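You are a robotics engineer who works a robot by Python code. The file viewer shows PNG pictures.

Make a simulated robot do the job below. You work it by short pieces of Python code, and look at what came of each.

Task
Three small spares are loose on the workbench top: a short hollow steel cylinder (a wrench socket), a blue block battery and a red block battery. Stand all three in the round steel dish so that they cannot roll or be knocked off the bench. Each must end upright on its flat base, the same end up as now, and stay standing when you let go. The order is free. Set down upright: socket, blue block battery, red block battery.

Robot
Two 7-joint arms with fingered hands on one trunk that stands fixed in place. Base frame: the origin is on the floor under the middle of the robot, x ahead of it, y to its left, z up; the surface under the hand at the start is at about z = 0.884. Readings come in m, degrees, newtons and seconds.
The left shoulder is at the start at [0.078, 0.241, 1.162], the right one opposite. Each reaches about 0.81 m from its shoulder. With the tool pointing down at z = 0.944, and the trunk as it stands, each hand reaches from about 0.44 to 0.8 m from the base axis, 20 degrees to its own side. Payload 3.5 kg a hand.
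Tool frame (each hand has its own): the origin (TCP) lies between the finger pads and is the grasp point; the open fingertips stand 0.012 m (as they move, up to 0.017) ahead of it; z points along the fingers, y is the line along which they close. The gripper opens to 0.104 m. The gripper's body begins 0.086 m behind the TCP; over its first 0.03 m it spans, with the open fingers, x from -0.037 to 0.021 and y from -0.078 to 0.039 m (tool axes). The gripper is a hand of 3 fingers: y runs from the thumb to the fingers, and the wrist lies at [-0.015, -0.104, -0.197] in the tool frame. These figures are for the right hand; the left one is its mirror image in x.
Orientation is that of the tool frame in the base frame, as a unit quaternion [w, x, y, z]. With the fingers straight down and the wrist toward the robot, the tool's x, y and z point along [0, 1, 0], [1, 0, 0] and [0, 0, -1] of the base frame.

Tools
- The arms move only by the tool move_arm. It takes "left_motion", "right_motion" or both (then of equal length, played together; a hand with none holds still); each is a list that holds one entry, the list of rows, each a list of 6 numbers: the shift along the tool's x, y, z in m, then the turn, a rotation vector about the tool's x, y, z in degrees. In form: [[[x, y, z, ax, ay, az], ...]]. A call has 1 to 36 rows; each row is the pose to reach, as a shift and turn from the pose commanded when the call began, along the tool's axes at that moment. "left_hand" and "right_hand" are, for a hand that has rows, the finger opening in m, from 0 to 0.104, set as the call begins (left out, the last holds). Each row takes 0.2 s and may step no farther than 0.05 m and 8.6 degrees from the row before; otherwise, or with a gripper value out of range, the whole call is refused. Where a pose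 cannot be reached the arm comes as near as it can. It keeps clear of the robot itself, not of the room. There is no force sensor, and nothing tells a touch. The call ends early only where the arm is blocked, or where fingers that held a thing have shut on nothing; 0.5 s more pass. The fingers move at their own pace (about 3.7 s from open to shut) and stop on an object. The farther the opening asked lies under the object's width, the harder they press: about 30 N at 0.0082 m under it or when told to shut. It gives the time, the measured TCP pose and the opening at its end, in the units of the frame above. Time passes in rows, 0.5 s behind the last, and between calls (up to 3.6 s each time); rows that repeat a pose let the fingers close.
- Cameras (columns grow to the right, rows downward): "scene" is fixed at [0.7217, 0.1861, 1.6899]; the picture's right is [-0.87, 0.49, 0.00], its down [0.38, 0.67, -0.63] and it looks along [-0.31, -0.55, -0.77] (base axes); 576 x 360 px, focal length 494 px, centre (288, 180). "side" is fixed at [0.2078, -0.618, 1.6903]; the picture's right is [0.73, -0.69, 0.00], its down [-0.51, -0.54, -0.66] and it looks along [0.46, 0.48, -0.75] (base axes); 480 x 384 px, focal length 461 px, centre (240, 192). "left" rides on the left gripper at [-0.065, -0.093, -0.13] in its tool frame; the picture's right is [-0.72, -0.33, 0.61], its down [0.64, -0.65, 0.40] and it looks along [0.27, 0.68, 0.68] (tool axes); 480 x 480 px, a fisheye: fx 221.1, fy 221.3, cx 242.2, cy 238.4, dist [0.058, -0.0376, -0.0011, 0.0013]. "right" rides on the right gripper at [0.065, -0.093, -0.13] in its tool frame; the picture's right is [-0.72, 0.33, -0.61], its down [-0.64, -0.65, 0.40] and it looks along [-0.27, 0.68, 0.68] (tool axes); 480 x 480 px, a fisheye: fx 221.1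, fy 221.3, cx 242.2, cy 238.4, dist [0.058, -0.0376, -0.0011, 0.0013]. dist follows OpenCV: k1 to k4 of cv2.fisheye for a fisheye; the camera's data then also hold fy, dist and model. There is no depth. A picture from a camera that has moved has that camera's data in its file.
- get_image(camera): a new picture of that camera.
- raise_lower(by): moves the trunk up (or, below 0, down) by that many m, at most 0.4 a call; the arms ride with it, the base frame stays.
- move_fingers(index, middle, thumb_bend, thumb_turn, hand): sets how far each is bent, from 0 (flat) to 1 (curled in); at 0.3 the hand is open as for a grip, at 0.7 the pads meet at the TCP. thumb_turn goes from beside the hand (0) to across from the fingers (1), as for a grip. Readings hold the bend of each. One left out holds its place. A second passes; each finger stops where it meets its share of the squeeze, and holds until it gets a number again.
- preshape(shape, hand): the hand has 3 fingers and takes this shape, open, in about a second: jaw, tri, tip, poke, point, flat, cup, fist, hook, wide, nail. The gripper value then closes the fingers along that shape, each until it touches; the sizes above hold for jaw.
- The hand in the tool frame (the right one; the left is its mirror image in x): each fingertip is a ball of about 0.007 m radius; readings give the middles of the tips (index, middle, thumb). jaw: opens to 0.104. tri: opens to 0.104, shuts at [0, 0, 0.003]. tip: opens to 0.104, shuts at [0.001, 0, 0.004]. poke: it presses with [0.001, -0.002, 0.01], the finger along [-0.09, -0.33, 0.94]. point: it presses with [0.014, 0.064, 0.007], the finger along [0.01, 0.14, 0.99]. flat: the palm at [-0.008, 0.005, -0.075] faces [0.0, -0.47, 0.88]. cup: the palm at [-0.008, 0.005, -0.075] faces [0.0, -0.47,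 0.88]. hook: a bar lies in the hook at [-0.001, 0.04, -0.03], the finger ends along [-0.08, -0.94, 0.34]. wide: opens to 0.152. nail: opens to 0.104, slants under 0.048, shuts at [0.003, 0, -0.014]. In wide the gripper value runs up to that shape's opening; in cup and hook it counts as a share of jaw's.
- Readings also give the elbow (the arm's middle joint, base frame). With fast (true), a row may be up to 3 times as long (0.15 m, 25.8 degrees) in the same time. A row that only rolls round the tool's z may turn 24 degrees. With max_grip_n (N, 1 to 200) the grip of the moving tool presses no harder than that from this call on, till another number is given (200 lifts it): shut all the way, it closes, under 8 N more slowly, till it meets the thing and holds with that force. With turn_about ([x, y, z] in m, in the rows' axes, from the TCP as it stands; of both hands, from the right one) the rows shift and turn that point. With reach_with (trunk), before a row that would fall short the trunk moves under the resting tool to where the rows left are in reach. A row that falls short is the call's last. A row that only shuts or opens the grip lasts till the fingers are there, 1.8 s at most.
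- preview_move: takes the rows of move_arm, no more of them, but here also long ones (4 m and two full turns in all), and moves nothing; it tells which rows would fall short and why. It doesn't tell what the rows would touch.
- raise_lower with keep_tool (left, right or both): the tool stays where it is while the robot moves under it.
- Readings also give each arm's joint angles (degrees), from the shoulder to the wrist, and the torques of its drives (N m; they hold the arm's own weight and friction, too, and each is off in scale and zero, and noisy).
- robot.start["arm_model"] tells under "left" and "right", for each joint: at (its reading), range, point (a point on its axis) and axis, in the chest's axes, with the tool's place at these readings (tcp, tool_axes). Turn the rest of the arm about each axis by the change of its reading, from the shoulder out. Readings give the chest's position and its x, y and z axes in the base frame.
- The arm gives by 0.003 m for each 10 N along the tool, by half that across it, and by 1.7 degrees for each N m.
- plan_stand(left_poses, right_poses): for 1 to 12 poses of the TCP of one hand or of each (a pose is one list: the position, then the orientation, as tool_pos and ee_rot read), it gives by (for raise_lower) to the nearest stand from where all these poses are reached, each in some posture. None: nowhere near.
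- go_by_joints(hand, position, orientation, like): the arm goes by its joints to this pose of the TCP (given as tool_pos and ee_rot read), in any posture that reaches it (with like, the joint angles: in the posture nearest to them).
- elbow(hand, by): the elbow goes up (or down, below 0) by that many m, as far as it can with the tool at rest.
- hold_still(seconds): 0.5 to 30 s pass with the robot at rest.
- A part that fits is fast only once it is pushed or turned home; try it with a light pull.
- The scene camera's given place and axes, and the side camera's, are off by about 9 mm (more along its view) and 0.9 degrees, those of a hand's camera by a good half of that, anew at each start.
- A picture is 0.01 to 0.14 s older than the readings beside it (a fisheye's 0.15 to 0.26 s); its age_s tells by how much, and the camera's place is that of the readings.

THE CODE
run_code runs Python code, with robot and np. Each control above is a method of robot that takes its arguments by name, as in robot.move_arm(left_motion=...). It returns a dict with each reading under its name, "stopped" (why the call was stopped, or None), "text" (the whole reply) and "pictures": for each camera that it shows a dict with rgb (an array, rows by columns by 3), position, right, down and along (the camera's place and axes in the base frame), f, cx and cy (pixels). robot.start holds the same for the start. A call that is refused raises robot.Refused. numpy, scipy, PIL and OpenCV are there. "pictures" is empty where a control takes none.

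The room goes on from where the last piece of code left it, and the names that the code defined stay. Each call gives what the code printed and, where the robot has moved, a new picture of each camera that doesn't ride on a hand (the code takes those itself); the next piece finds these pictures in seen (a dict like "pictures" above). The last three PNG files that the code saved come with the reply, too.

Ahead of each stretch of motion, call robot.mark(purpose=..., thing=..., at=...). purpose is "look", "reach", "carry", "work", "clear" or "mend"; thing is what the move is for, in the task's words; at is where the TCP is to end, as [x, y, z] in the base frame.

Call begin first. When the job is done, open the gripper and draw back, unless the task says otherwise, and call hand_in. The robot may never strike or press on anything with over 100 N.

Request:
begin()

```text
The code runs in /workdir/runs/start0.
time_s: 0.0
left_tool_pos: [0.5616, -0.008, 1.279]
left_ee_rot: [0.0, 0.706, 0.708, 0.0]
left_width: 0.1038
left_shape: jaw
left_bend: [0.3, 0.3, 0.3, 0.97]
left_fingertips: [[-0.006, 0.0581, 0.0031], [0.0112, 0.0596, 0.0042], [-0.0008, -0.0584, 0.0017]]
left_joint angles: [117.4, -10.4, -38.8, 52.9, 37.2, -115.2, 41.6]
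left_joint torques: [9.74, 1.78, 2.74, 1.46, -0.2, 0.41, 0.05]
left_elbow: [0.3475, 0.1662, 1.2725]
right_tool_pos: [0.3699, -0.4303, 1.1234]
right_ee_rot: [0.0, 0.707, 0.708, 0.0]
right_width: 0.1036
right_shape: jaw
right_bend: [0.3, 0.3, 0.3, 0.97]
right_fingertips: [[0.0058, 0.0588, 0.0032], [-0.011, 0.0585, 0.0041], [-0.0005, -0.0593, 0.0014]]
right_joint angles: [5.2, 78.2, 50.5, 124.9, 87.7, -102.2, 26.1]
right_joint torques: [2.83, 13.04, 5.25, -0.3, -0.11, 0.7, 0.07]
right_elbow: [0.0932, -0.5389, 1.1194]
trunk travel left (down, up): [-0.259, 0.495]
chest position: [0.0591, -0.0007, 1.1639]
chest axes: [[0.9867, 0.0004, -0.1626], [-0.0004, 1.0, 0.0], [0.1626, 0.0001, 0.9867]]
at 0 s; pictures: scene, side
```

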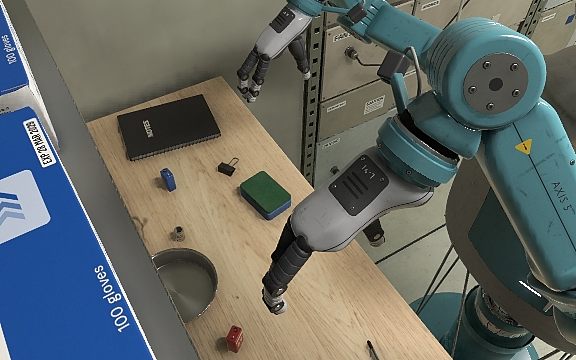

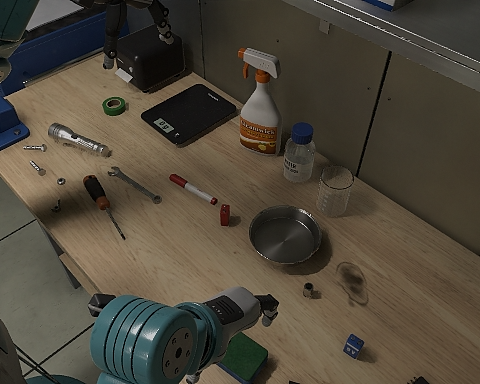

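```python
from PIL import Image
import json
S=robot.start
print(S.keys())
for k,v in S['pictures'].items():
    print(k,{a:b for a,b in v.items() if a!='rgb'})
print(json.dumps(S['arm_model'],default=str))
def crop(p,box,scale,name):
    im=Image.fromarray(np.asarray(p['rgb']).astype(np.uint8)).crop(box)
    im=im.resize((im.width*scale,im.height*scale),Image.BICUBIC); im.save(name)
P0=S['pictures']
crop(P0['scene'],(130,140,290,360),5,'a.png')
crop(P0['side'],(200,180,400,380),5,'b.png')
```

```text
dict_keys(['stopped', 'text', 'time_s', 'left_tool_pos', 'left_ee_rot', 'left_width', 'left_shape', 'left_bend', 'left_fingertips', 'left_joint angles', 'left_joint torques', 'left_elbow', 'right_tool_pos', 'right_ee_rot', 'right_width', 'right_shape', 'right_bend', 'right_fingertips', 'right_joint angles', 'right_joint torques', 'right_elbow', 'trunk travel left (down, up)', 'chest position', 'chest axes', 'pictures', 'arm_model'])
scene {'position': array([0.7217, 0.1861, 1.6899]), 'right': array([-0.8711,  0.491 ,  0.    ]), 'down': array([ 0.3797,  0.6736, -0.6342]), 'along': array([-0.3114, -0.5525, -0.7732]), 'f': 494.5, 'cx': 288.0, 'cy': 180.0, 'age_s': 0.023}
right {'position': array([ 0.2756, -0.3662,  1.2543]), 'right': array([ 0.3294, -0.7185,  0.6125]), 'down': array([-0.6513, -0.6427, -0.4035]), 'along': array([ 0.6836, -0.266 , -0.6797]), 'f': 221.1, 'cx': 242.2, 'cy': 238.4, 'fy': 221.3, 'dist': array([ 0.058 , -0.0376, -0.0011,  0.0013]), 'model': 'fisheye', 'age_s': 0.197}
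left {'position': array([ 0.4686, -0.0723,  1.4101]), 'right': array([-0.3242, -0.7205, -0.6131]), 'down': array([-0.655 ,  0.6385, -0.404 ]), 'along': array([ 0.6824,  0.2707, -0.679 ]), 'f': 221.1, 'cx': 242.2, 'cy': 238.4, 'fy': 221.3, 'dist': array([ 0.058 , -0.0376, -0.0011,  0.0013]), 'model': 'fisheye', 'age_s': 0.205}
side {'position': array([ 0.2078, -0.618 ,  1.6903]), 'right': array([ 0.7257, -0.688 ,  0.    ]), 'down': array([-0.5146, -0.5427, -0.6638]), 'along': array([ 0.4567,  0.4817, -0.7479]), 'f': 461.1, 'cx': 240.0, 'cy': 192.0, 'age_s': 0.048}
{"left": {"at": [117.45, -10.42, -38.82, 52.87, 37.15, -115.17, 41.61], "range": [[-66.0, 170.0], [-23.0, 147.0], [-147.0, 147.0], [2.0, 144.0], [-164.0, 164.0], [-115.0, 115.0], [-172.0, 172.0]], "point": [[0.02, 0.1735, 0.0], [0.02, 0.2405, 0.0], [0.099, 0.2242, 0.041], [0.27, 0.1683, 0.1551], [0.3123, 0.1213, 0.2242], [0.3426, 0.0076, 0.3724], [0.3824, 0.0076, 0.3345]], "axis": [[0.0, -1.0, 0.0], [-0.4609, 0.0, 0.8874], [-0.8728, 0.1808, -0.4533], [0.1639, -0.7663, -0.6212], [-0.1604, 0.6007, -0.7832], [-0.4572, -0.7485, -0.4804], [-0.7235, -0.001, 0.6903]], "slides": [false, false, false, false, false, false, false], "tcp": [0.4778, -0.0073, 0.1948], "tool_axes": [[-0.0015, 1.0, -0.0001], [0.9867, 0.0015, 0.1624], [0.1624, 0.0002, -0.9867]]}, "right": {"at": [5.19, 78.19, 50.48, 124.94, 87.66, -102.17, 26.08], "range": [[-66.0, 170.0], [-23.0, 147.0], [-147.0, 147.0], [2.0, 144.0], [-164.0, 164.0], [-115.0, 115.0], [-172.0, 172.0]], "point": [[0.02, -0.1735, 0.0], [0.02, -0.2405, 0.0], [0.0217, -0.3291, -0.0184], [0.0418, -0.5403, -0.0382], [0.0919, -0.5275, 0.0398], [0.1776, -0.4459, 0.1876], [0.2174, -0.4459, 0.1496]], "axis": [[0.0, -1.0, 0.0], [-0.9959, 0.0, -0.0905], [0.0185, -0.9788, -0.2039], [-0.8246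, -0.1302, 0.5505], [0.4529, 0.4311, 0.7804], [0.305, -0.8974, 0.3187], [0.7235, 0.0007, -0.6903]], "slides": [false, false, false, false, false, false, false], "tcp": [0.3127, -0.4307, 0.0099], "tool_axes": [[-0.0016, 1.0, -0.0007], [0.9867, 0.0017, 0.1624], [0.1624, -0.0004, -0.9867]]}}
at 0 s; pictures: a.png, b.png
```

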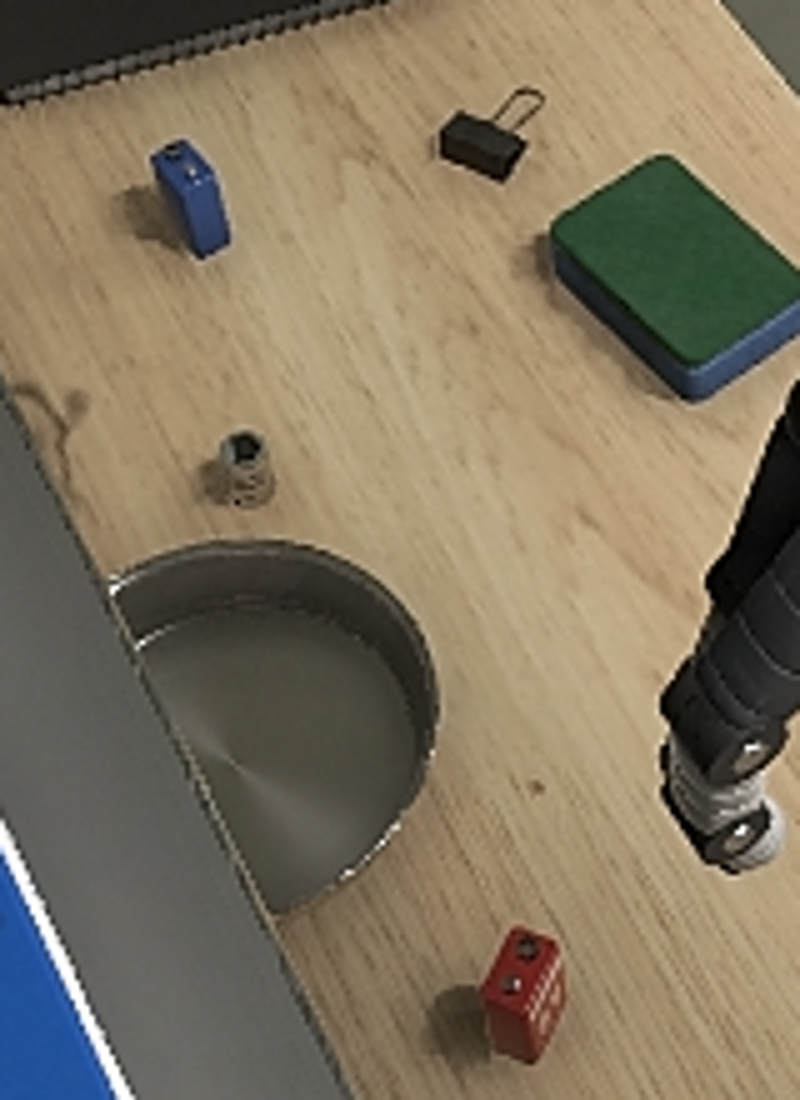

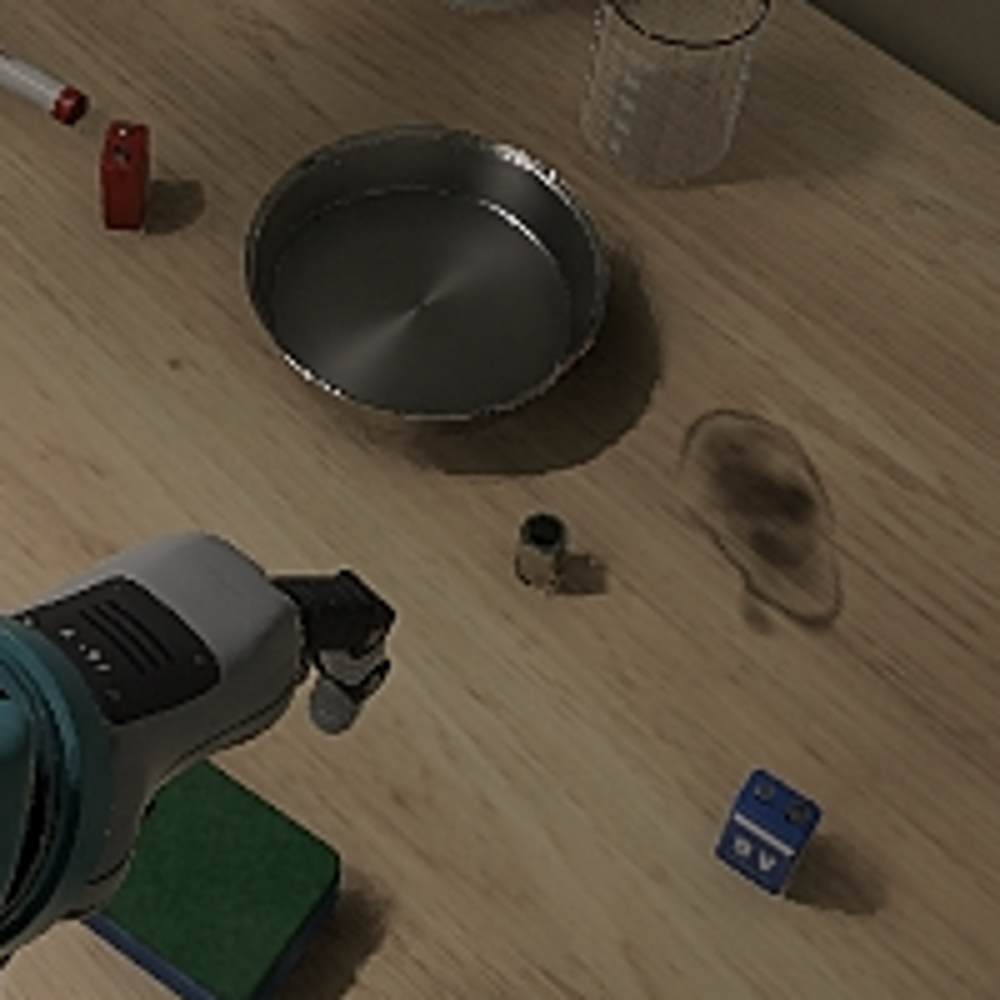

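```python
import cv2
def ray(p,u,v):
    if p.get('model')=='fisheye':
        K=np.array([[p['f'],0,p['cx']],[0,p['fy'],p['cy']],[0,0,1]])
        x,y=cv2.fisheye.undistortPoints(np.array([[[u,v]]],float),K,np.array(p['dist']))[0,0]
    else:
        x=(u-p['cx'])/p['f'];y=(v-p['cy'])/p['f']
    d=x*np.array(p['right'])+y*np.array(p['down'])+np.array(p['along'])
    return np.array(p['position']),d/np.linalg.norm(d)
def onz(p,u,v,z):
    o,d=ray(p,u,v); return o+d*(z-o[2])/d[2]
def proj(p,X):
    X=np.atleast_2d(X)-p['position']
    c=np.stack([X@p['right'],X@p['down'],X@p['along']],1)
    if p.get('model')=='fisheye':
        r=np.hypot(c[:,0],c[:,1]); th=np.arctan2(r,c[:,2]);k=p['dist']
        td=th*(1+k[0]*th**2+k[1]*th**4+k[2]*th**6+k[3]*th**8)
        return np.stack([p['f']*td*c[:,0]/r+p['cx'],p['fy']*td*c[:,1]/r+p['cy']],1)
    return np.stack([p['f']*c[:,0]/c[:,2]+p['cx'],p['f']*c[:,1]/c[:,2]+p['cy']],1)
def tri(*obs):
    A=np.zeros((3,3));b=np.zeros(3);R=[]
    for p,u,v in obs:
        o,d=ray(p,u,v);M=np.eye(3)-np.outer(d,d);A+=M;b+=M@o;R.append((o,M))
    X=np.linalg.solve(A,b)
    return X,[round(float(np.linalg.norm(M@(X-o))),4) for o,M in R]
np.set_printoptions(precision=4,suppress=True)
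sc=lambda x,y:(P0['scene'],130+x/5-.5,140+y/5-.5)
sd=lambda x,y:(P0['side'],200+x/5-.5,180+y/5-.5)
print('sock top',tri(sc(244,447),sd(542,529)))
print('blue top',tri(sc(183,165),sd(779,803)))
print('red top',tri(sc(521,967),sd(125,143)))
print('dish floor c',tri(sc(233,765),sd(422,305)))
print('knot',tri(sc(536,787),sd(174,363)))
print('sponge corner',tri(sc(552,228),sd(205,762)),tri(sc(690,365),sd(205,762)),tri(sc(552,228),sd(338,862)))
crop(P0['right'],(0,0,480,480),2,'a.png')
crop(P0['left'],(0,0,480,480),2,'b.png')
crop(P0['side'],(0,0,480,384),2,'c.png')
```

```text
sock top (array([ 0.6358, -0.3766,  0.8886]), [0.0108, 0.0108])
blue top (array([ 0.6072, -0.5118,  0.9007]), [0.0113, 0.0113])
red top (array([ 0.6353, -0.1296,  0.9093]), [0.0086, 0.0086])
dish floor c (array([ 0.689 , -0.2625,  0.8723]), [0.0096, 0.0096])
knot (array([ 0.5952, -0.2063,  0.8619]), [0.0105, 0.0105])
sponge corner (array([ 0.478 , -0.3771,  0.9268]), [0.0307, 0.0307]) (array([ 0.469 , -0.3452,  0.87  ]), [0.001, 0.001]) (array([ 0.4824, -0.4163,  0.8878]), [0.0126, 0.0126])
at 0 s; pictures: a.png, b.png, c.png
```

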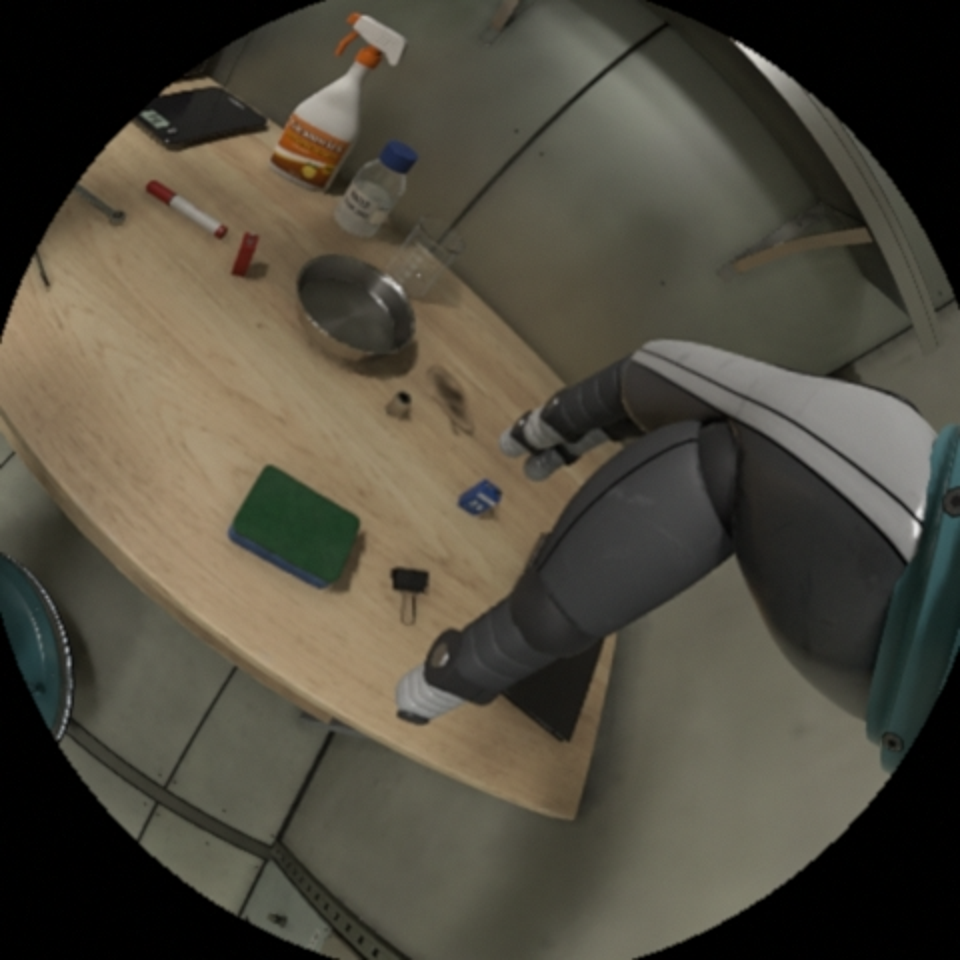

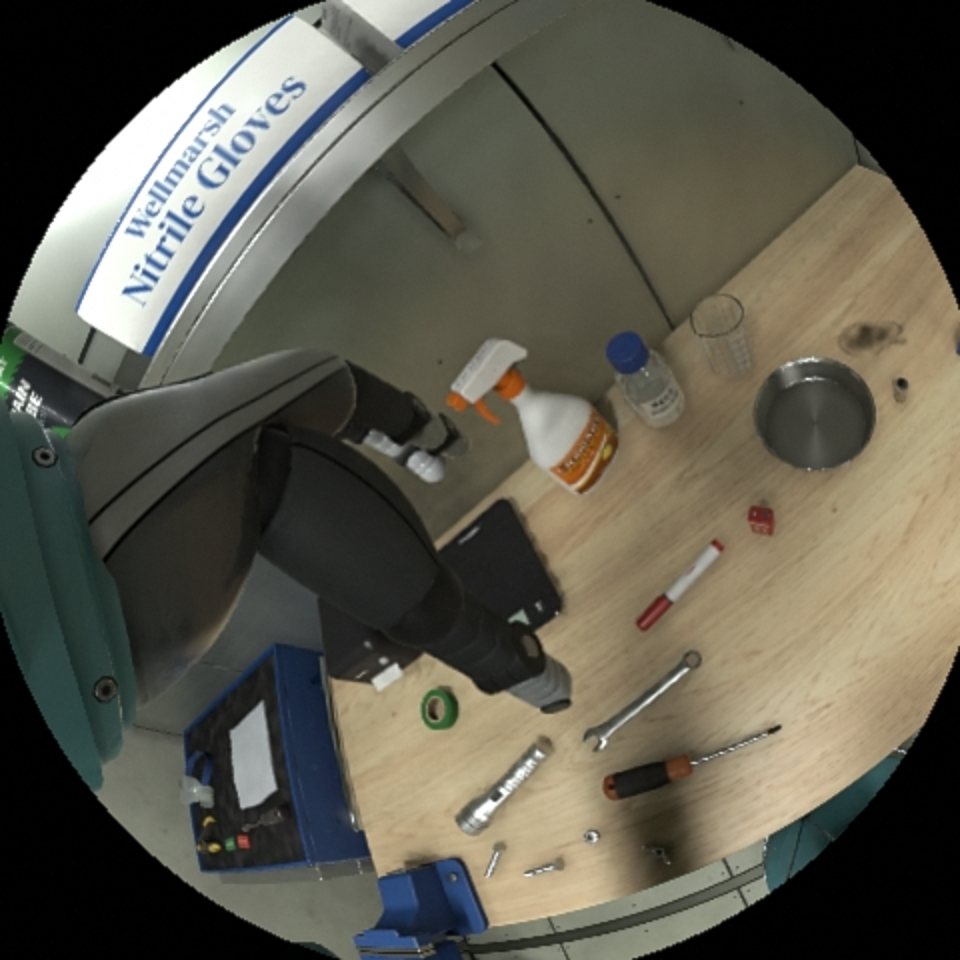

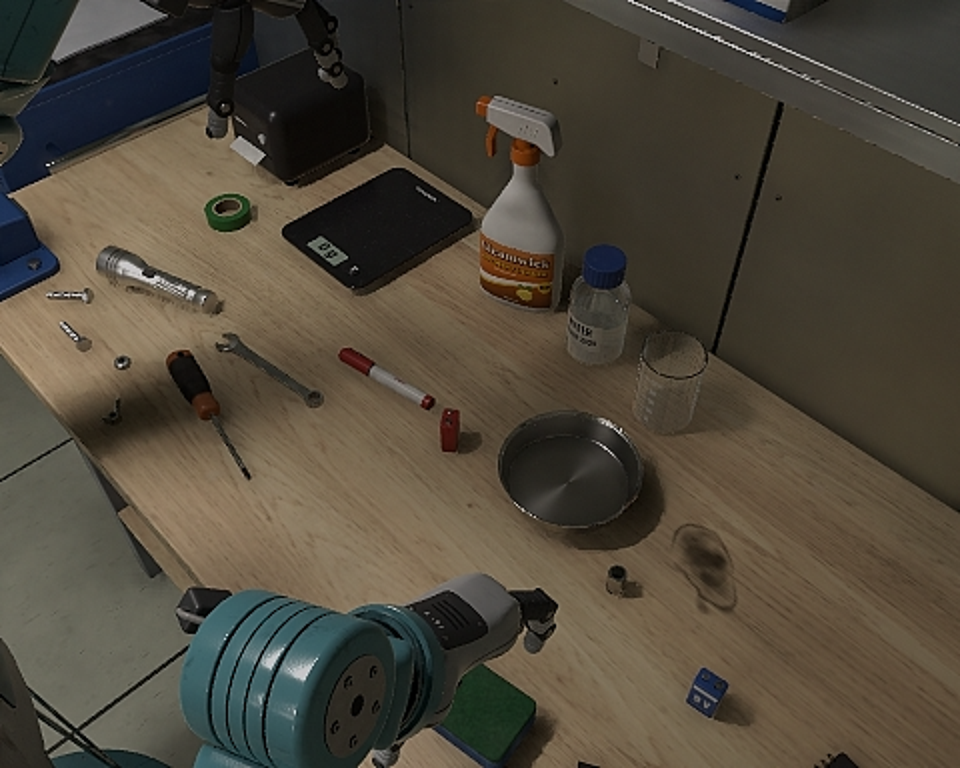

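```python
def grab(cam,n=4):
    ims=[]
    for i in range(n):
        r=robot.get_image(camera=cam); p=r['pictures'][cam]; ims.append(np.asarray(p['rgb']).astype(float))
    p=dict(p); p['rgb']=np.mean(ims,0)
    for k in ('position','right','down','along'): p[k]=np.array(p[k],float)
    return p
A0={c:grab(c,4) for c in ('scene','side','left','right')}
from PIL import ImageDraw
def crop(p,box,scale,name,gain=1.0,pts=None,grid=10,gamma=1.0):
    a=np.clip((np.asarray(p['rgb'],float)/255*gain),0,1)**gamma*255
    im=Image.fromarray(a.astype(np.uint8)).crop(box)
    im=im.resize((im.width*scale,im.height*scale),Image.BICUBIC)
    d=ImageDraw.Draw(im)
    if grid:
        for u in range((box[0]//grid+1)*grid,box[2],grid):
            x=(u-box[0]+.5)*scale; d.line([x,0,x,6],fill='yellow'); d.text((x-8,7),str(u),fill='yellow')
        for v in range((box[1]//grid+1)*grid,box[3],grid):
            y=(v-box[1]+.5)*scale; d.line([0,y,6,y],fill='yellow'); d.text((8,y-5),str(v),fill='yellow')
    if pts is not None:
        for u,v in pts:
            x=(u-box[0]+.5)*scale;y=(v-box[1]+.5)*scale
            d.ellipse([x-1.5,y-1.5,x+1.5,y+1.5],fill='cyan')
    if name: im.save(name)
    return im
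crop(A0['right'],(90,90,290,320),5,'a.png')
crop(A0['left'],(320,140,480,380),5,'b.png')
crop(A0['scene'],(80,60,400,360),3,'c.png',grid=20)
print(robot.get_image(camera='side')['text'])
```

```text
taken
at 0 s; pictures: a.png, b.png, c.png
```

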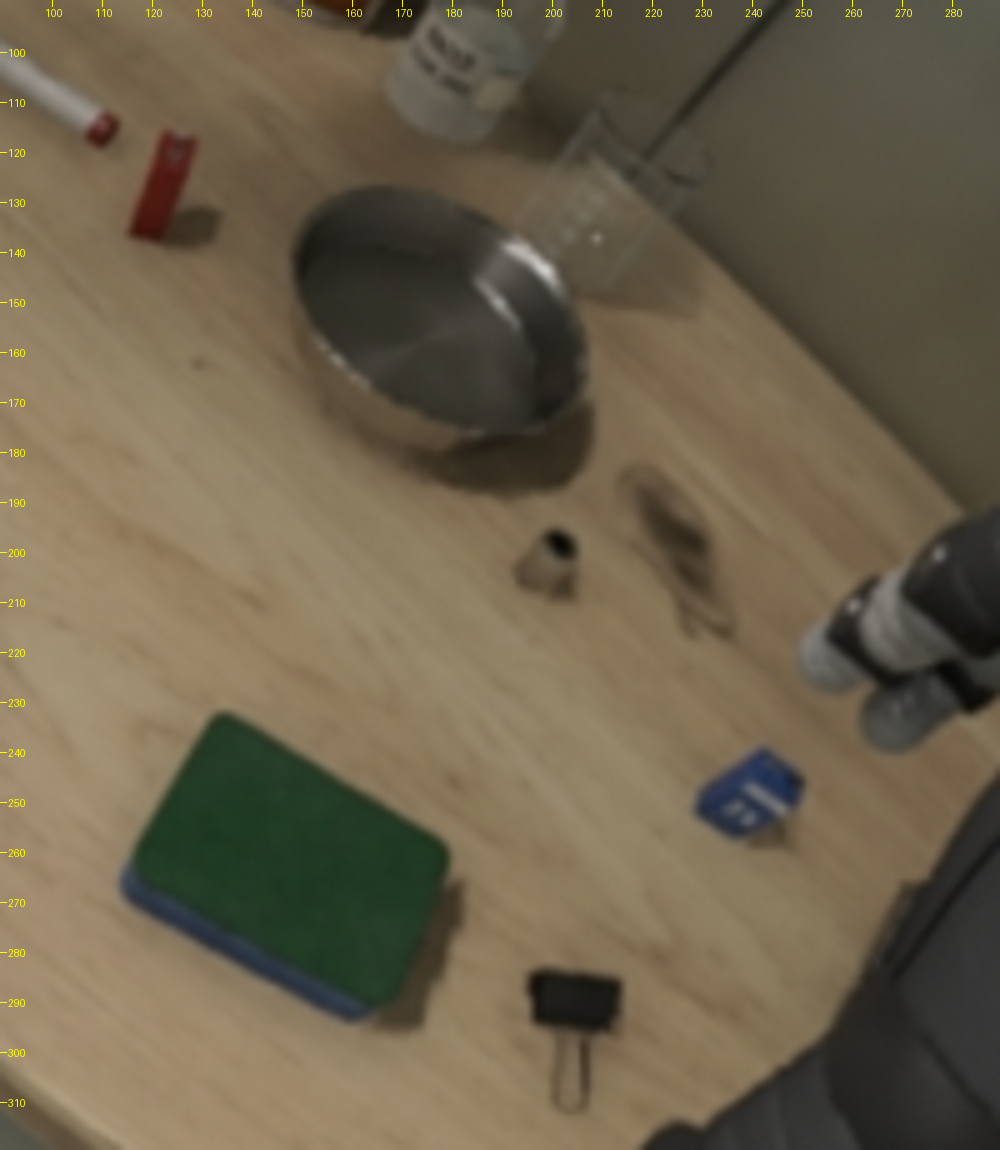

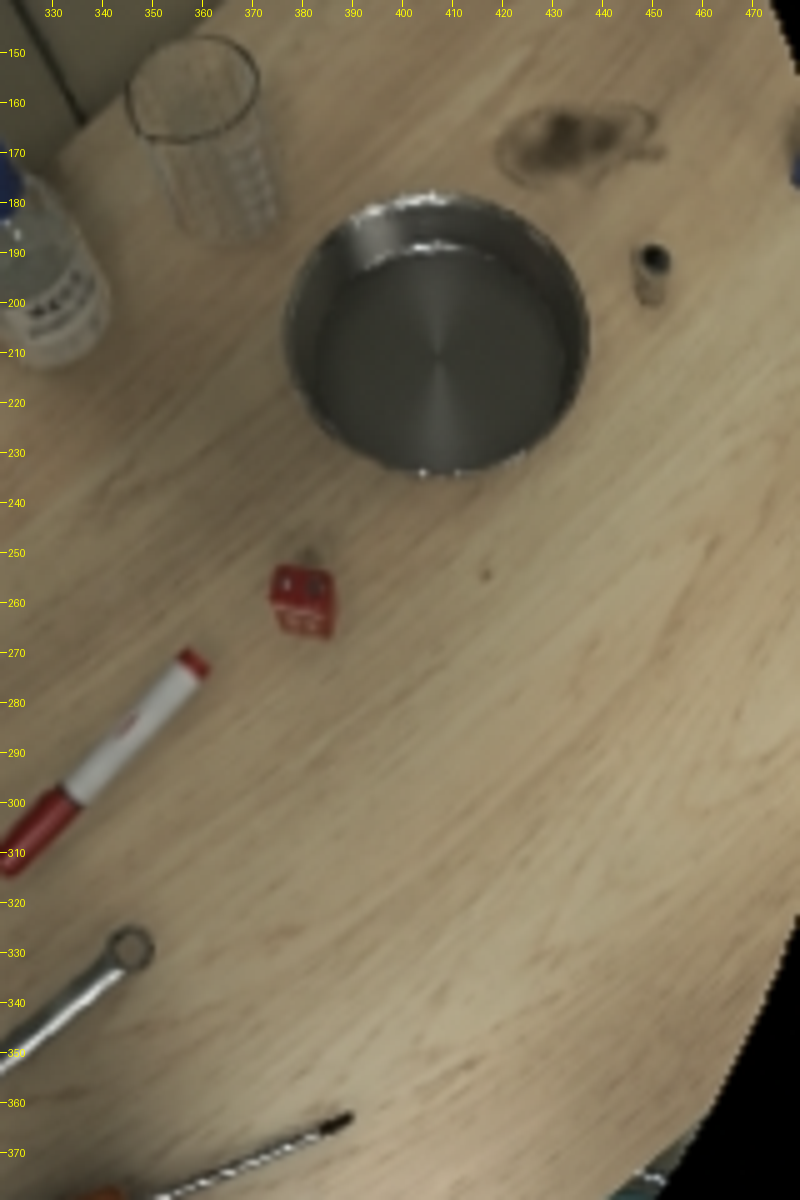

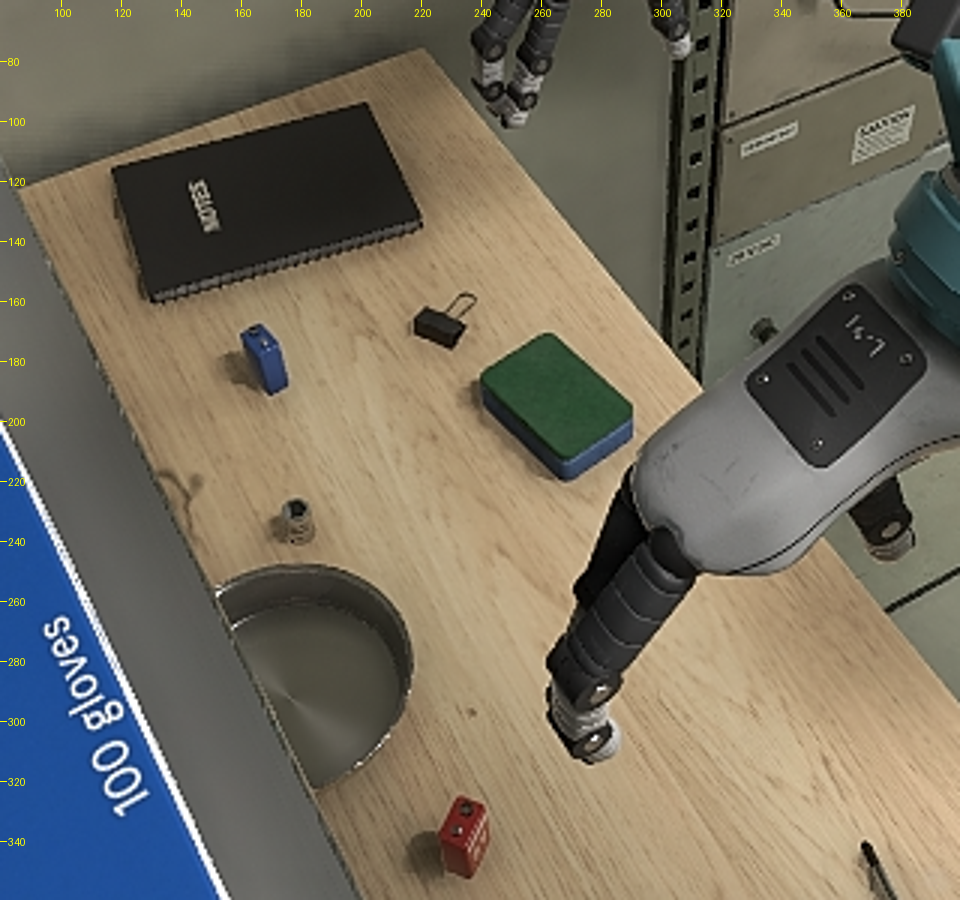

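```python
from scipy.optimize import least_squares
from scipy.spatial.transform import Rotation as Ro
def C(cam,x0,y0,s): return lambda x,y:(cam,x0+x/s-.5,y0+y/s-.5)
sc=C('scene',130,140,5); sd=C('side',200,180,5); rr=C('right',90,90,5); ll=C('left',320,140,5)
sc3=C('scene',80,60,3); sd2=C('side',0,0,2); r2=C('right',0,0,2); l2=C('left',0,0,2)
OBS={
'knot':([sc(536,787),sd(174,363),rr(198,363),ll(486,574)],0),
'sock':([sc(244,447),sd(542,529),rr(560,545),ll(654,258)],None),
'dish':([sc(233,765),sd(422,305),ll(438,356)],None),
'red':([sc(521,967),sd(125,143),rr(177,149),ll(301,584)],None),
'dot':([sc(77,403),sd(757,617),rr(690,630),ll(655,153)],0),
'sdtip':([sc3(866,845),sd2(249,478),ll(352,1117),r2(48,286)],None),
'ring':([sd2(314,398),ll(131,948),r2(117,216)],None),
'blue':([sc(183,165),sd(779,803),rr(785,768)],None),
'sp1':([sc(690,365),rr(222,714)],None),
'sp2':([sc(552,228),rr(447,853),sd(338,862)],None),
'corner':([sc3(424,48),r2(577,818)],0),
'cap':([sd2(604,259),r2(401,153),l2(625,347)],None),
'nut':([sd2(122,362),l2(592,836)],None),
'tape':([sd2(228,206),l2(438,709)],None),
}
def adj(p,d):
    # d: 3 shift, 3 rot in the camera's own axes
    B=np.stack([p['right'],p['down'],p['along']],1)
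    U,_,Vt=np.linalg.svd(B);B=U@Vt
    q=dict(p); q['position']=p['position']+B@d[:3]
    B2=B@Ro.from_rotvec(d[3:]).as_matrix()
    q['right'],q['down'],q['along']=B2.T
    return q
VIEWS={c:(c,A0[c]) for c in A0}
cams=['scene','side','left','right']
sig={'scene':[.006,.006,.012]+[np.radians(.6)]*3,'side':[.006,.006,.012]+[np.radians(.6)]*3,'left':[.003,.003,.005]+[np.radians(.35)]*3,'right':[.003,.003,.005]+[np.radians(.35)]*3}
KNOWN=[]
def BA(zsig=.002,verbose=True):
    names=list(OBS)
    X0=[tri(*[(VIEWS[c][1],u,v) for c,u,v in OBS[n][0]])[0] for n in names]
    x0=np.concatenate([np.zeros(24),[.884],np.ravel(X0)])
    def f(x,show=False):
        D={c:x[6*i:6*i+6] for i,c in enumerate(cams)}
        V={k:adj(p,D[c]) for k,(c,p) in VIEWS.items()}
        r=[D[c]/sig[c] for c in cams]+[[(x[24]-.884)/zsig]]
        for i,n in enumerate(names):
            X=x[25+3*i:28+3*i];e=[]
            for c,u,v in OBS[n][0]:
                e.append(proj(V[c],X)[0]-[u,v]); r.append(e[-1]/.5)
            if OBS[n][1] is not None: r.append([(X[2]-x[24]-OBS[n][1])/.0005])
            if show: print(n,X,np.round(np.ravel(e),1))
        for (c,u,v),X,s in KNOWN:
            e=proj(V[c],X)[0]-[u,v]; r.append(e/s)
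            if show: print('known',c,np.round(e,1))
        return np.concatenate(r)
    s=least_squares(f,x0,loss='soft_l1',f_scale=2,x_scale=.01)
    f(s.x,verbose)
    D={c:s.x[6*i:6*i+6] for i,c in enumerate(cams)}
    for c in cams: print(c,D[c][:3],np.degrees(D[c][3:]))
    print('table',s.x[24],'cost',s.cost)
    cov=np.linalg.inv(s.jac.T@s.jac); print('sd first pts',np.sqrt(np.diag(cov))[24:31])
    return D,{n:s.x[25+3*i:28+3*i] for i,n in enumerate(names)}
D,PT=BA()
def Rq(q): return Ro.from_quat([q[1],q[2],q[3],q[0]]).as_matrix()
def tips(S,h): return np.array(S[h+'_tool_pos'])+np.array(S[h+'_fingertips'])@Rq(S[h+'_ee_rot']).T
V={c:adj(A0[c],D[c]) for c in cams}
T=np.vstack([tips(S,'left'),tips(S,'right')])
ims=[crop(V['scene'],(225,55,325,115),8,None,pts=proj(V['scene'],T)),crop(V['scene'],(250,220,400,325),6,None,pts=proj(V['scene'],T))]
def stack(ims,name,horiz=False):
    if horiz: W=sum(i.width for i in ims);H=max(i.height for i in ims)
    else: W=max(i.width for i in ims);H=sum(i.height for i in ims)
    o=Image.new('RGB',(W,H));k=0
    for i in ims:
        o.paste(i,(k,0) if horiz else (0,k));k+=i.width if horiz else i.height
    o.save(name)
stack(ims,'a.png')
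stack([crop(V['side'],(90,10,190,80),7,None,1.6,pts=proj(V['side'],T)),crop(V['side'],(170,285,290,384),7,None,1.6,pts=proj(V['side'],T))],'b.png')
stack([crop(V['right'],(180,190,300,380),5,None,1.3,pts=proj(V['right'],T[3:])),crop(V['left'],(180,190,300,380),5,None,1.3,pts=proj(V['left'],T[:3]))],'c.png',True)
```

```text
knot [ 0.588  -0.2118  0.8858] [ 0.2  0.1  0.1 -0.2 -0.   0.4 -0.1 -0.1]
sock [ 0.6247 -0.3804  0.9141] [ 0.1  0.2  0.1  0.2  0.2 -0.3  0.2  0.1]
dish [ 0.6786 -0.2686  0.8971] [-0.1 -0.1 -0.1  0.1 -0.1 -0. ]
red [ 0.6289 -0.1363  0.9314] [-0.4 -0.1 -0.3 -0.2 -0.2  0.1  0.   0.1]
dot [ 0.6706 -0.4548  0.8857] [ 0.1  0.2  0.1  0.3 -0.  -0.4  0.2 -0.1]
sdtip [ 0.4367 -0.0262  0.8915] [-0.  -0.1 -0.1  0.1 -0.2 -0.3 -0.2 -0. ]
ring [0.5546 0.0164 0.8951] [-0.3 -0.4  0.1  0.1  0.4  0.4]
blue [ 0.5946 -0.512   0.931 ] [-0.1 -0.2  0.  -0.6 -0.2  0.8]
sp1 [ 0.4592 -0.3298  0.913 ] [-0. -0. -0.  0.]
sp2 [ 0.4738 -0.4181  0.914 ] [ 0.3  0.1  0.1 -0.2  0.2  0.1]
corner [ 0.3386 -0.7977  0.8857] [ 0.  -0.2 -0.1 -0.1]
cap [ 0.8554 -0.1462  1.0252] [ 0.2  0.5  0.3 -0.6 -0.1  0.4]
nut [0.424  0.2227 0.8905] [ 0.2  0.  -0.   0.2]
tape [0.6656 0.3534 0.9228] [-0.1  0.   0.  -0.1]
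scene [-0.0012 -0.0017 -0.0031] [0.9461 1.0343 0.7339]
side [ 0.0075 -0.0048 -0.0035] [ 0.2264  0.0415 -0.    ]
left [-0.0016  0.0047  0.004 ] [-0.5287 -0.1436  0.19  ]
right [-0.0002  0.0048  0.0101] [0.0101 0.4267 0.0096]
table 0.8857063869010969 cost 19.253434656302076
sd first pts [0.0021 0.0039 0.0031 0.0022 0.004  0.0033 0.0024]
at 0 s; pictures: a.png, b.png, c.png
```

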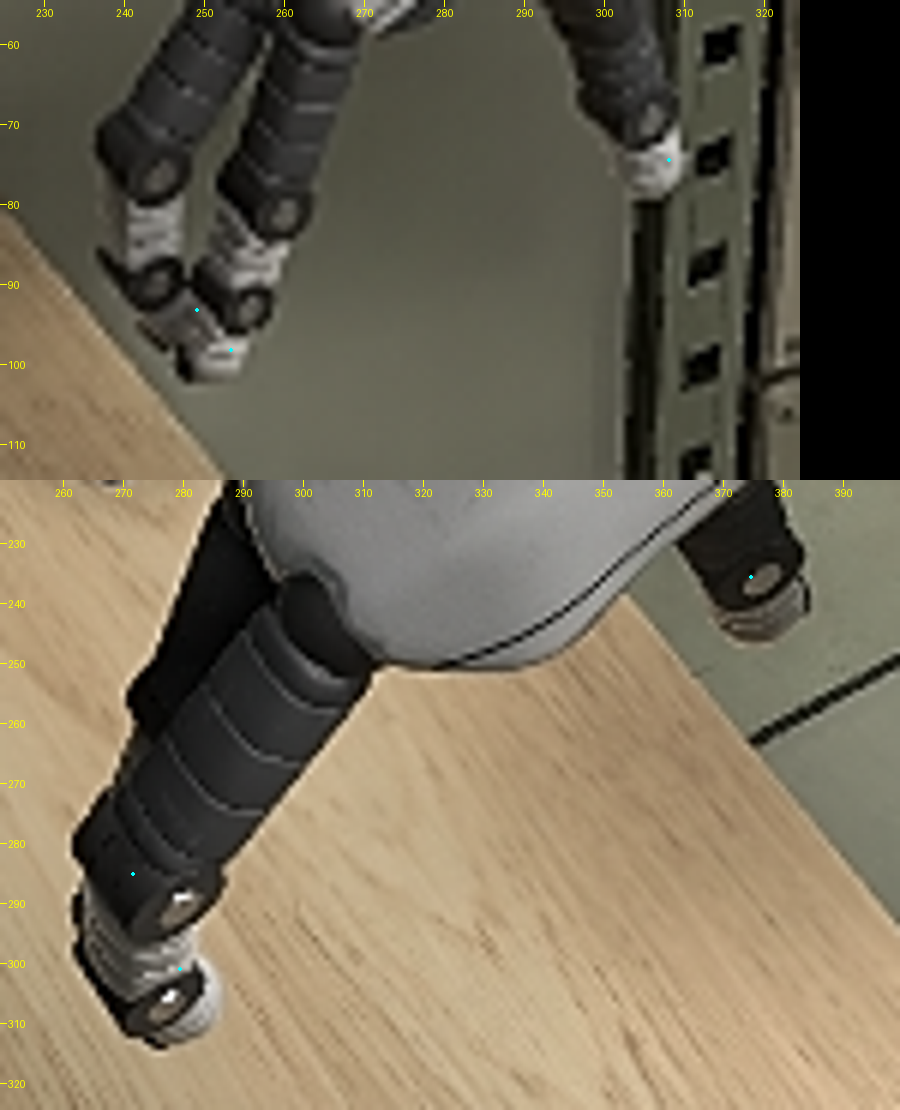

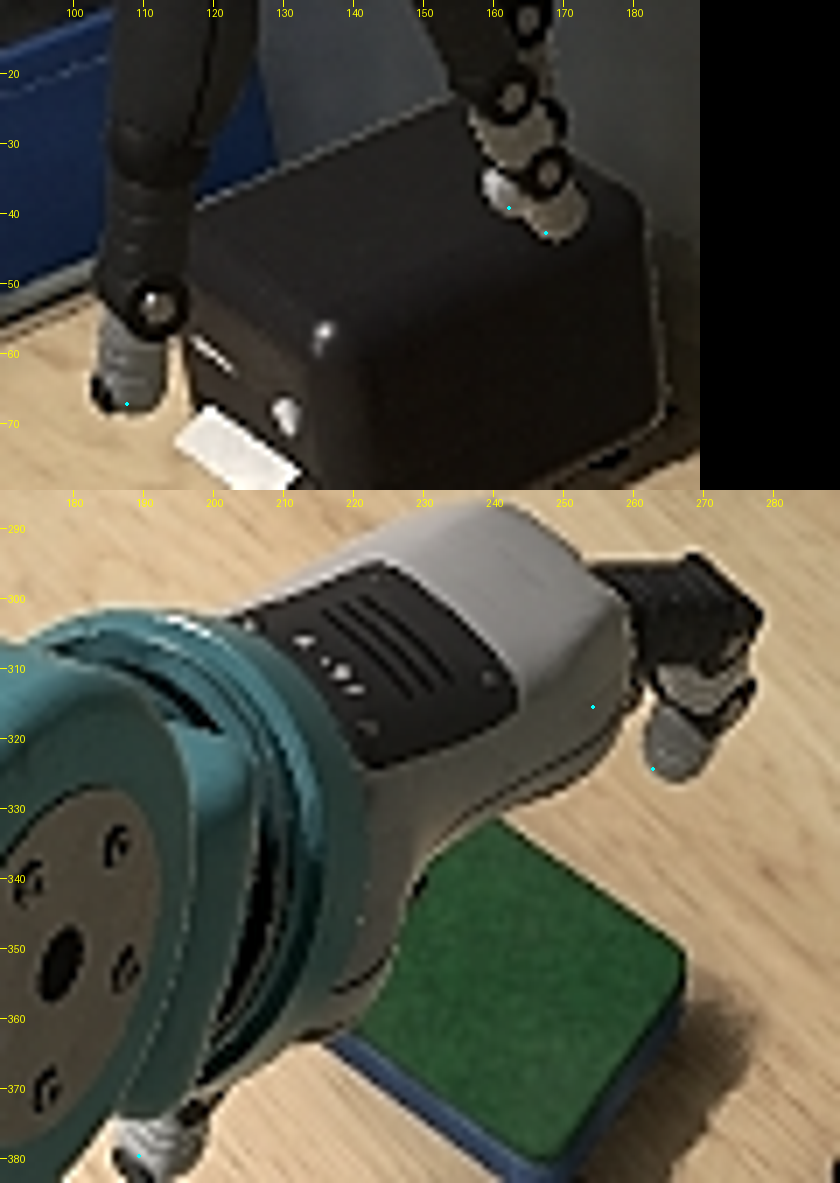

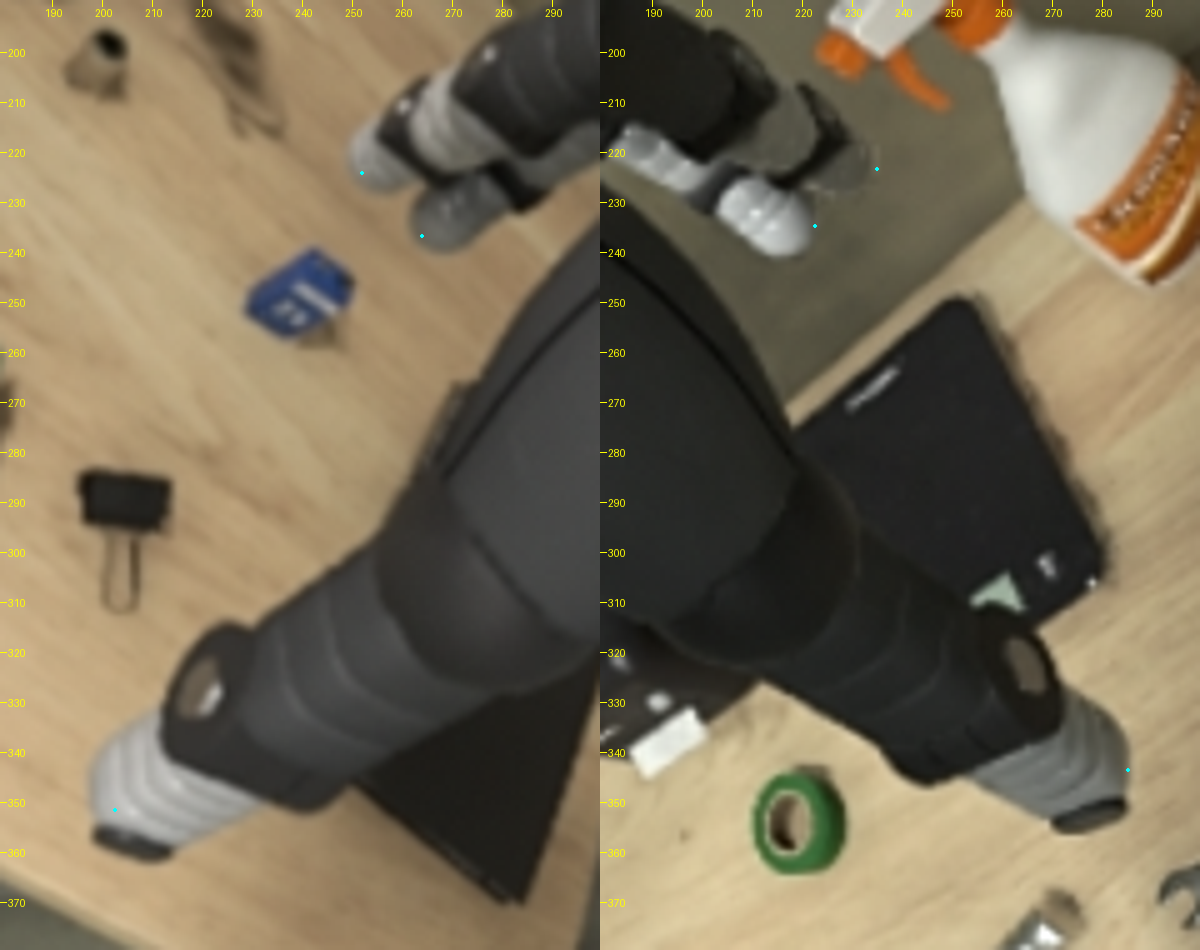

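```python
nomR=np.array([[0.006,0.059,0.003],[-0.011,0.059,0.004],[-0.0003,-0.0595,0.0017]]);nomL=nomR*[-1,1,1]
TL=np.array(S['left_tool_pos'])+nomL@Rq(S['left_ee_rot']).T
TR=np.array(S['right_tool_pos'])+nomR@Rq(S['right_ee_rot']).T
KNOWN[:]=[(('right',255.5,221.5),TR[0],1),(('right',268,233.5),TR[1],1),(('right',208,346),TR[2],1.5),
(('left',228.5,221.5),TL[0],1),(('left',215.3,234),TL[1],1),(('left',275,340),TL[2],1.5),
(('side',108.5,63.5),TL[2],1),(('side',169,39.5),TL[0],1),(('side',162.5,36.3),TL[1],1),(('side',266,321),TR[1],1),(('side',191.5,377),TR[2],1.5),
(('scene',251.3,98.5),TR[0],1),(('scene',306.3,75),TR[2],1),(('scene',279,305.5),TL[1],1.5)]
OBS.pop('tape')
D,PT=BA()
V={c:adj(A0[c],D[c]) for c in cams}
def around(p,X,h,s,gain=1,pts=None):
    u,v=proj(p,X)[0];u=int(u);v=int(v)
    return crop(p,(u-h,v-h,u+h,v+h),s,None,gain,pts=None if pts is None else proj(p,pts),grid=5 if h<25 else 10)
G={'scene':1.2,'side':1.8,'left':1.5,'right':1.5}
def quad(ims,name):
    w=ims[0].width;o=Image.new('RGB',(2*w,w*((len(ims)+1)//2)))
    for i,m in enumerate(ims): o.paste(m,((i%2)*w,(i//2)*w))
    o.save(name)
for n,f in (('red','a.png'),('blue','b.png'),('sock','c.png')):
    quad([around(V[c],PT[n]-[0,0,.02],18,14,G[c]) for c in cams],f)
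```

```text
knot [ 0.5816 -0.2131  0.8863] [ 0.2  0.2  0.1 -0.1  0.   0.5 -0.1 -0.1]
sock [ 0.6177 -0.3804  0.9143] [ 0.2  0.2  0.1  0.1  0.3 -0.2  0.1  0.1]
dish [ 0.6713 -0.2696  0.8975] [-0.1 -0.1 -0.1  0.1 -0.2 -0. ]
red [ 0.6224 -0.1385  0.9316] [-0.3 -0.1 -0.2 -0.1 -0.1  0.2 -0.   0.2]
dot [ 0.6629 -0.4541  0.8862] [ 0.   0.1  0.1  0.2 -0.1 -0.3  0.2 -0.1]
sdtip [ 0.4318 -0.0289  0.8927] [-0.1 -0.1 -0.1  0.1 -0.2 -0.3 -0.3 -0. ]
ring [0.5489 0.0133 0.8959] [-0.3 -0.4  0.1  0.   0.3  0.4]
blue [ 0.5877 -0.5109  0.9309] [-0.2 -0.2  0.  -0.6 -0.3  0.9]
sp1 [ 0.4535 -0.3296  0.9141] [ 0.1  0.   0.1 -0. ]
sp2 [ 0.4679 -0.4174  0.9145] [ 0.3  0.2  0.2 -0.1  0.1  0. ]
corner [ 0.3325 -0.7942  0.8862] [-0.  -0.2 -0.2 -0.1]
cap [ 0.8469 -0.1489  1.0245] [ 0.2  0.5  0.4 -0.6 -0.1  0.5]
nut [0.4196 0.2184 0.892 ] [ 0.1  0.  -0.   0.1]
known right [-0.1 -0.6]
known right [-0.7 -0.2]
known right [-0.2  0.6]
known left [-0.2 -0.4]
known left [ 1.5 -0.8]
known left [-0.2  2. ]
known side [-0.7  0.5]
known side [ 0.1 -0.2]
known side [ 0.6 -0.2]
known side [0.  0.3]
known side [0.3 0.3]
known scene [-0.2  0.2]
known scene [0.2 0. ]
known scene [-0.5 -0.4]
scene [-0.0029 -0.0036  0.0054] [0.9813 1.4042 0.6364]
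side [0.0049 0.0001 0.0004] [ 0.2445 -0.0151  0.159 ]
left [0.0045 0.0062 0.0016] [-0.5906 -0.173   0.3992]
right [-0.0038  0.0069  0.0083] [-0.1942  0.4947  0.0713]
table 0.8862073104637256 cost 27.51467007487558
sd first pts [0.0015 0.0014 0.0011 0.0015 0.0014 0.0012 0.0017]
at 0 s; pictures: a.png, b.png, c.png
```

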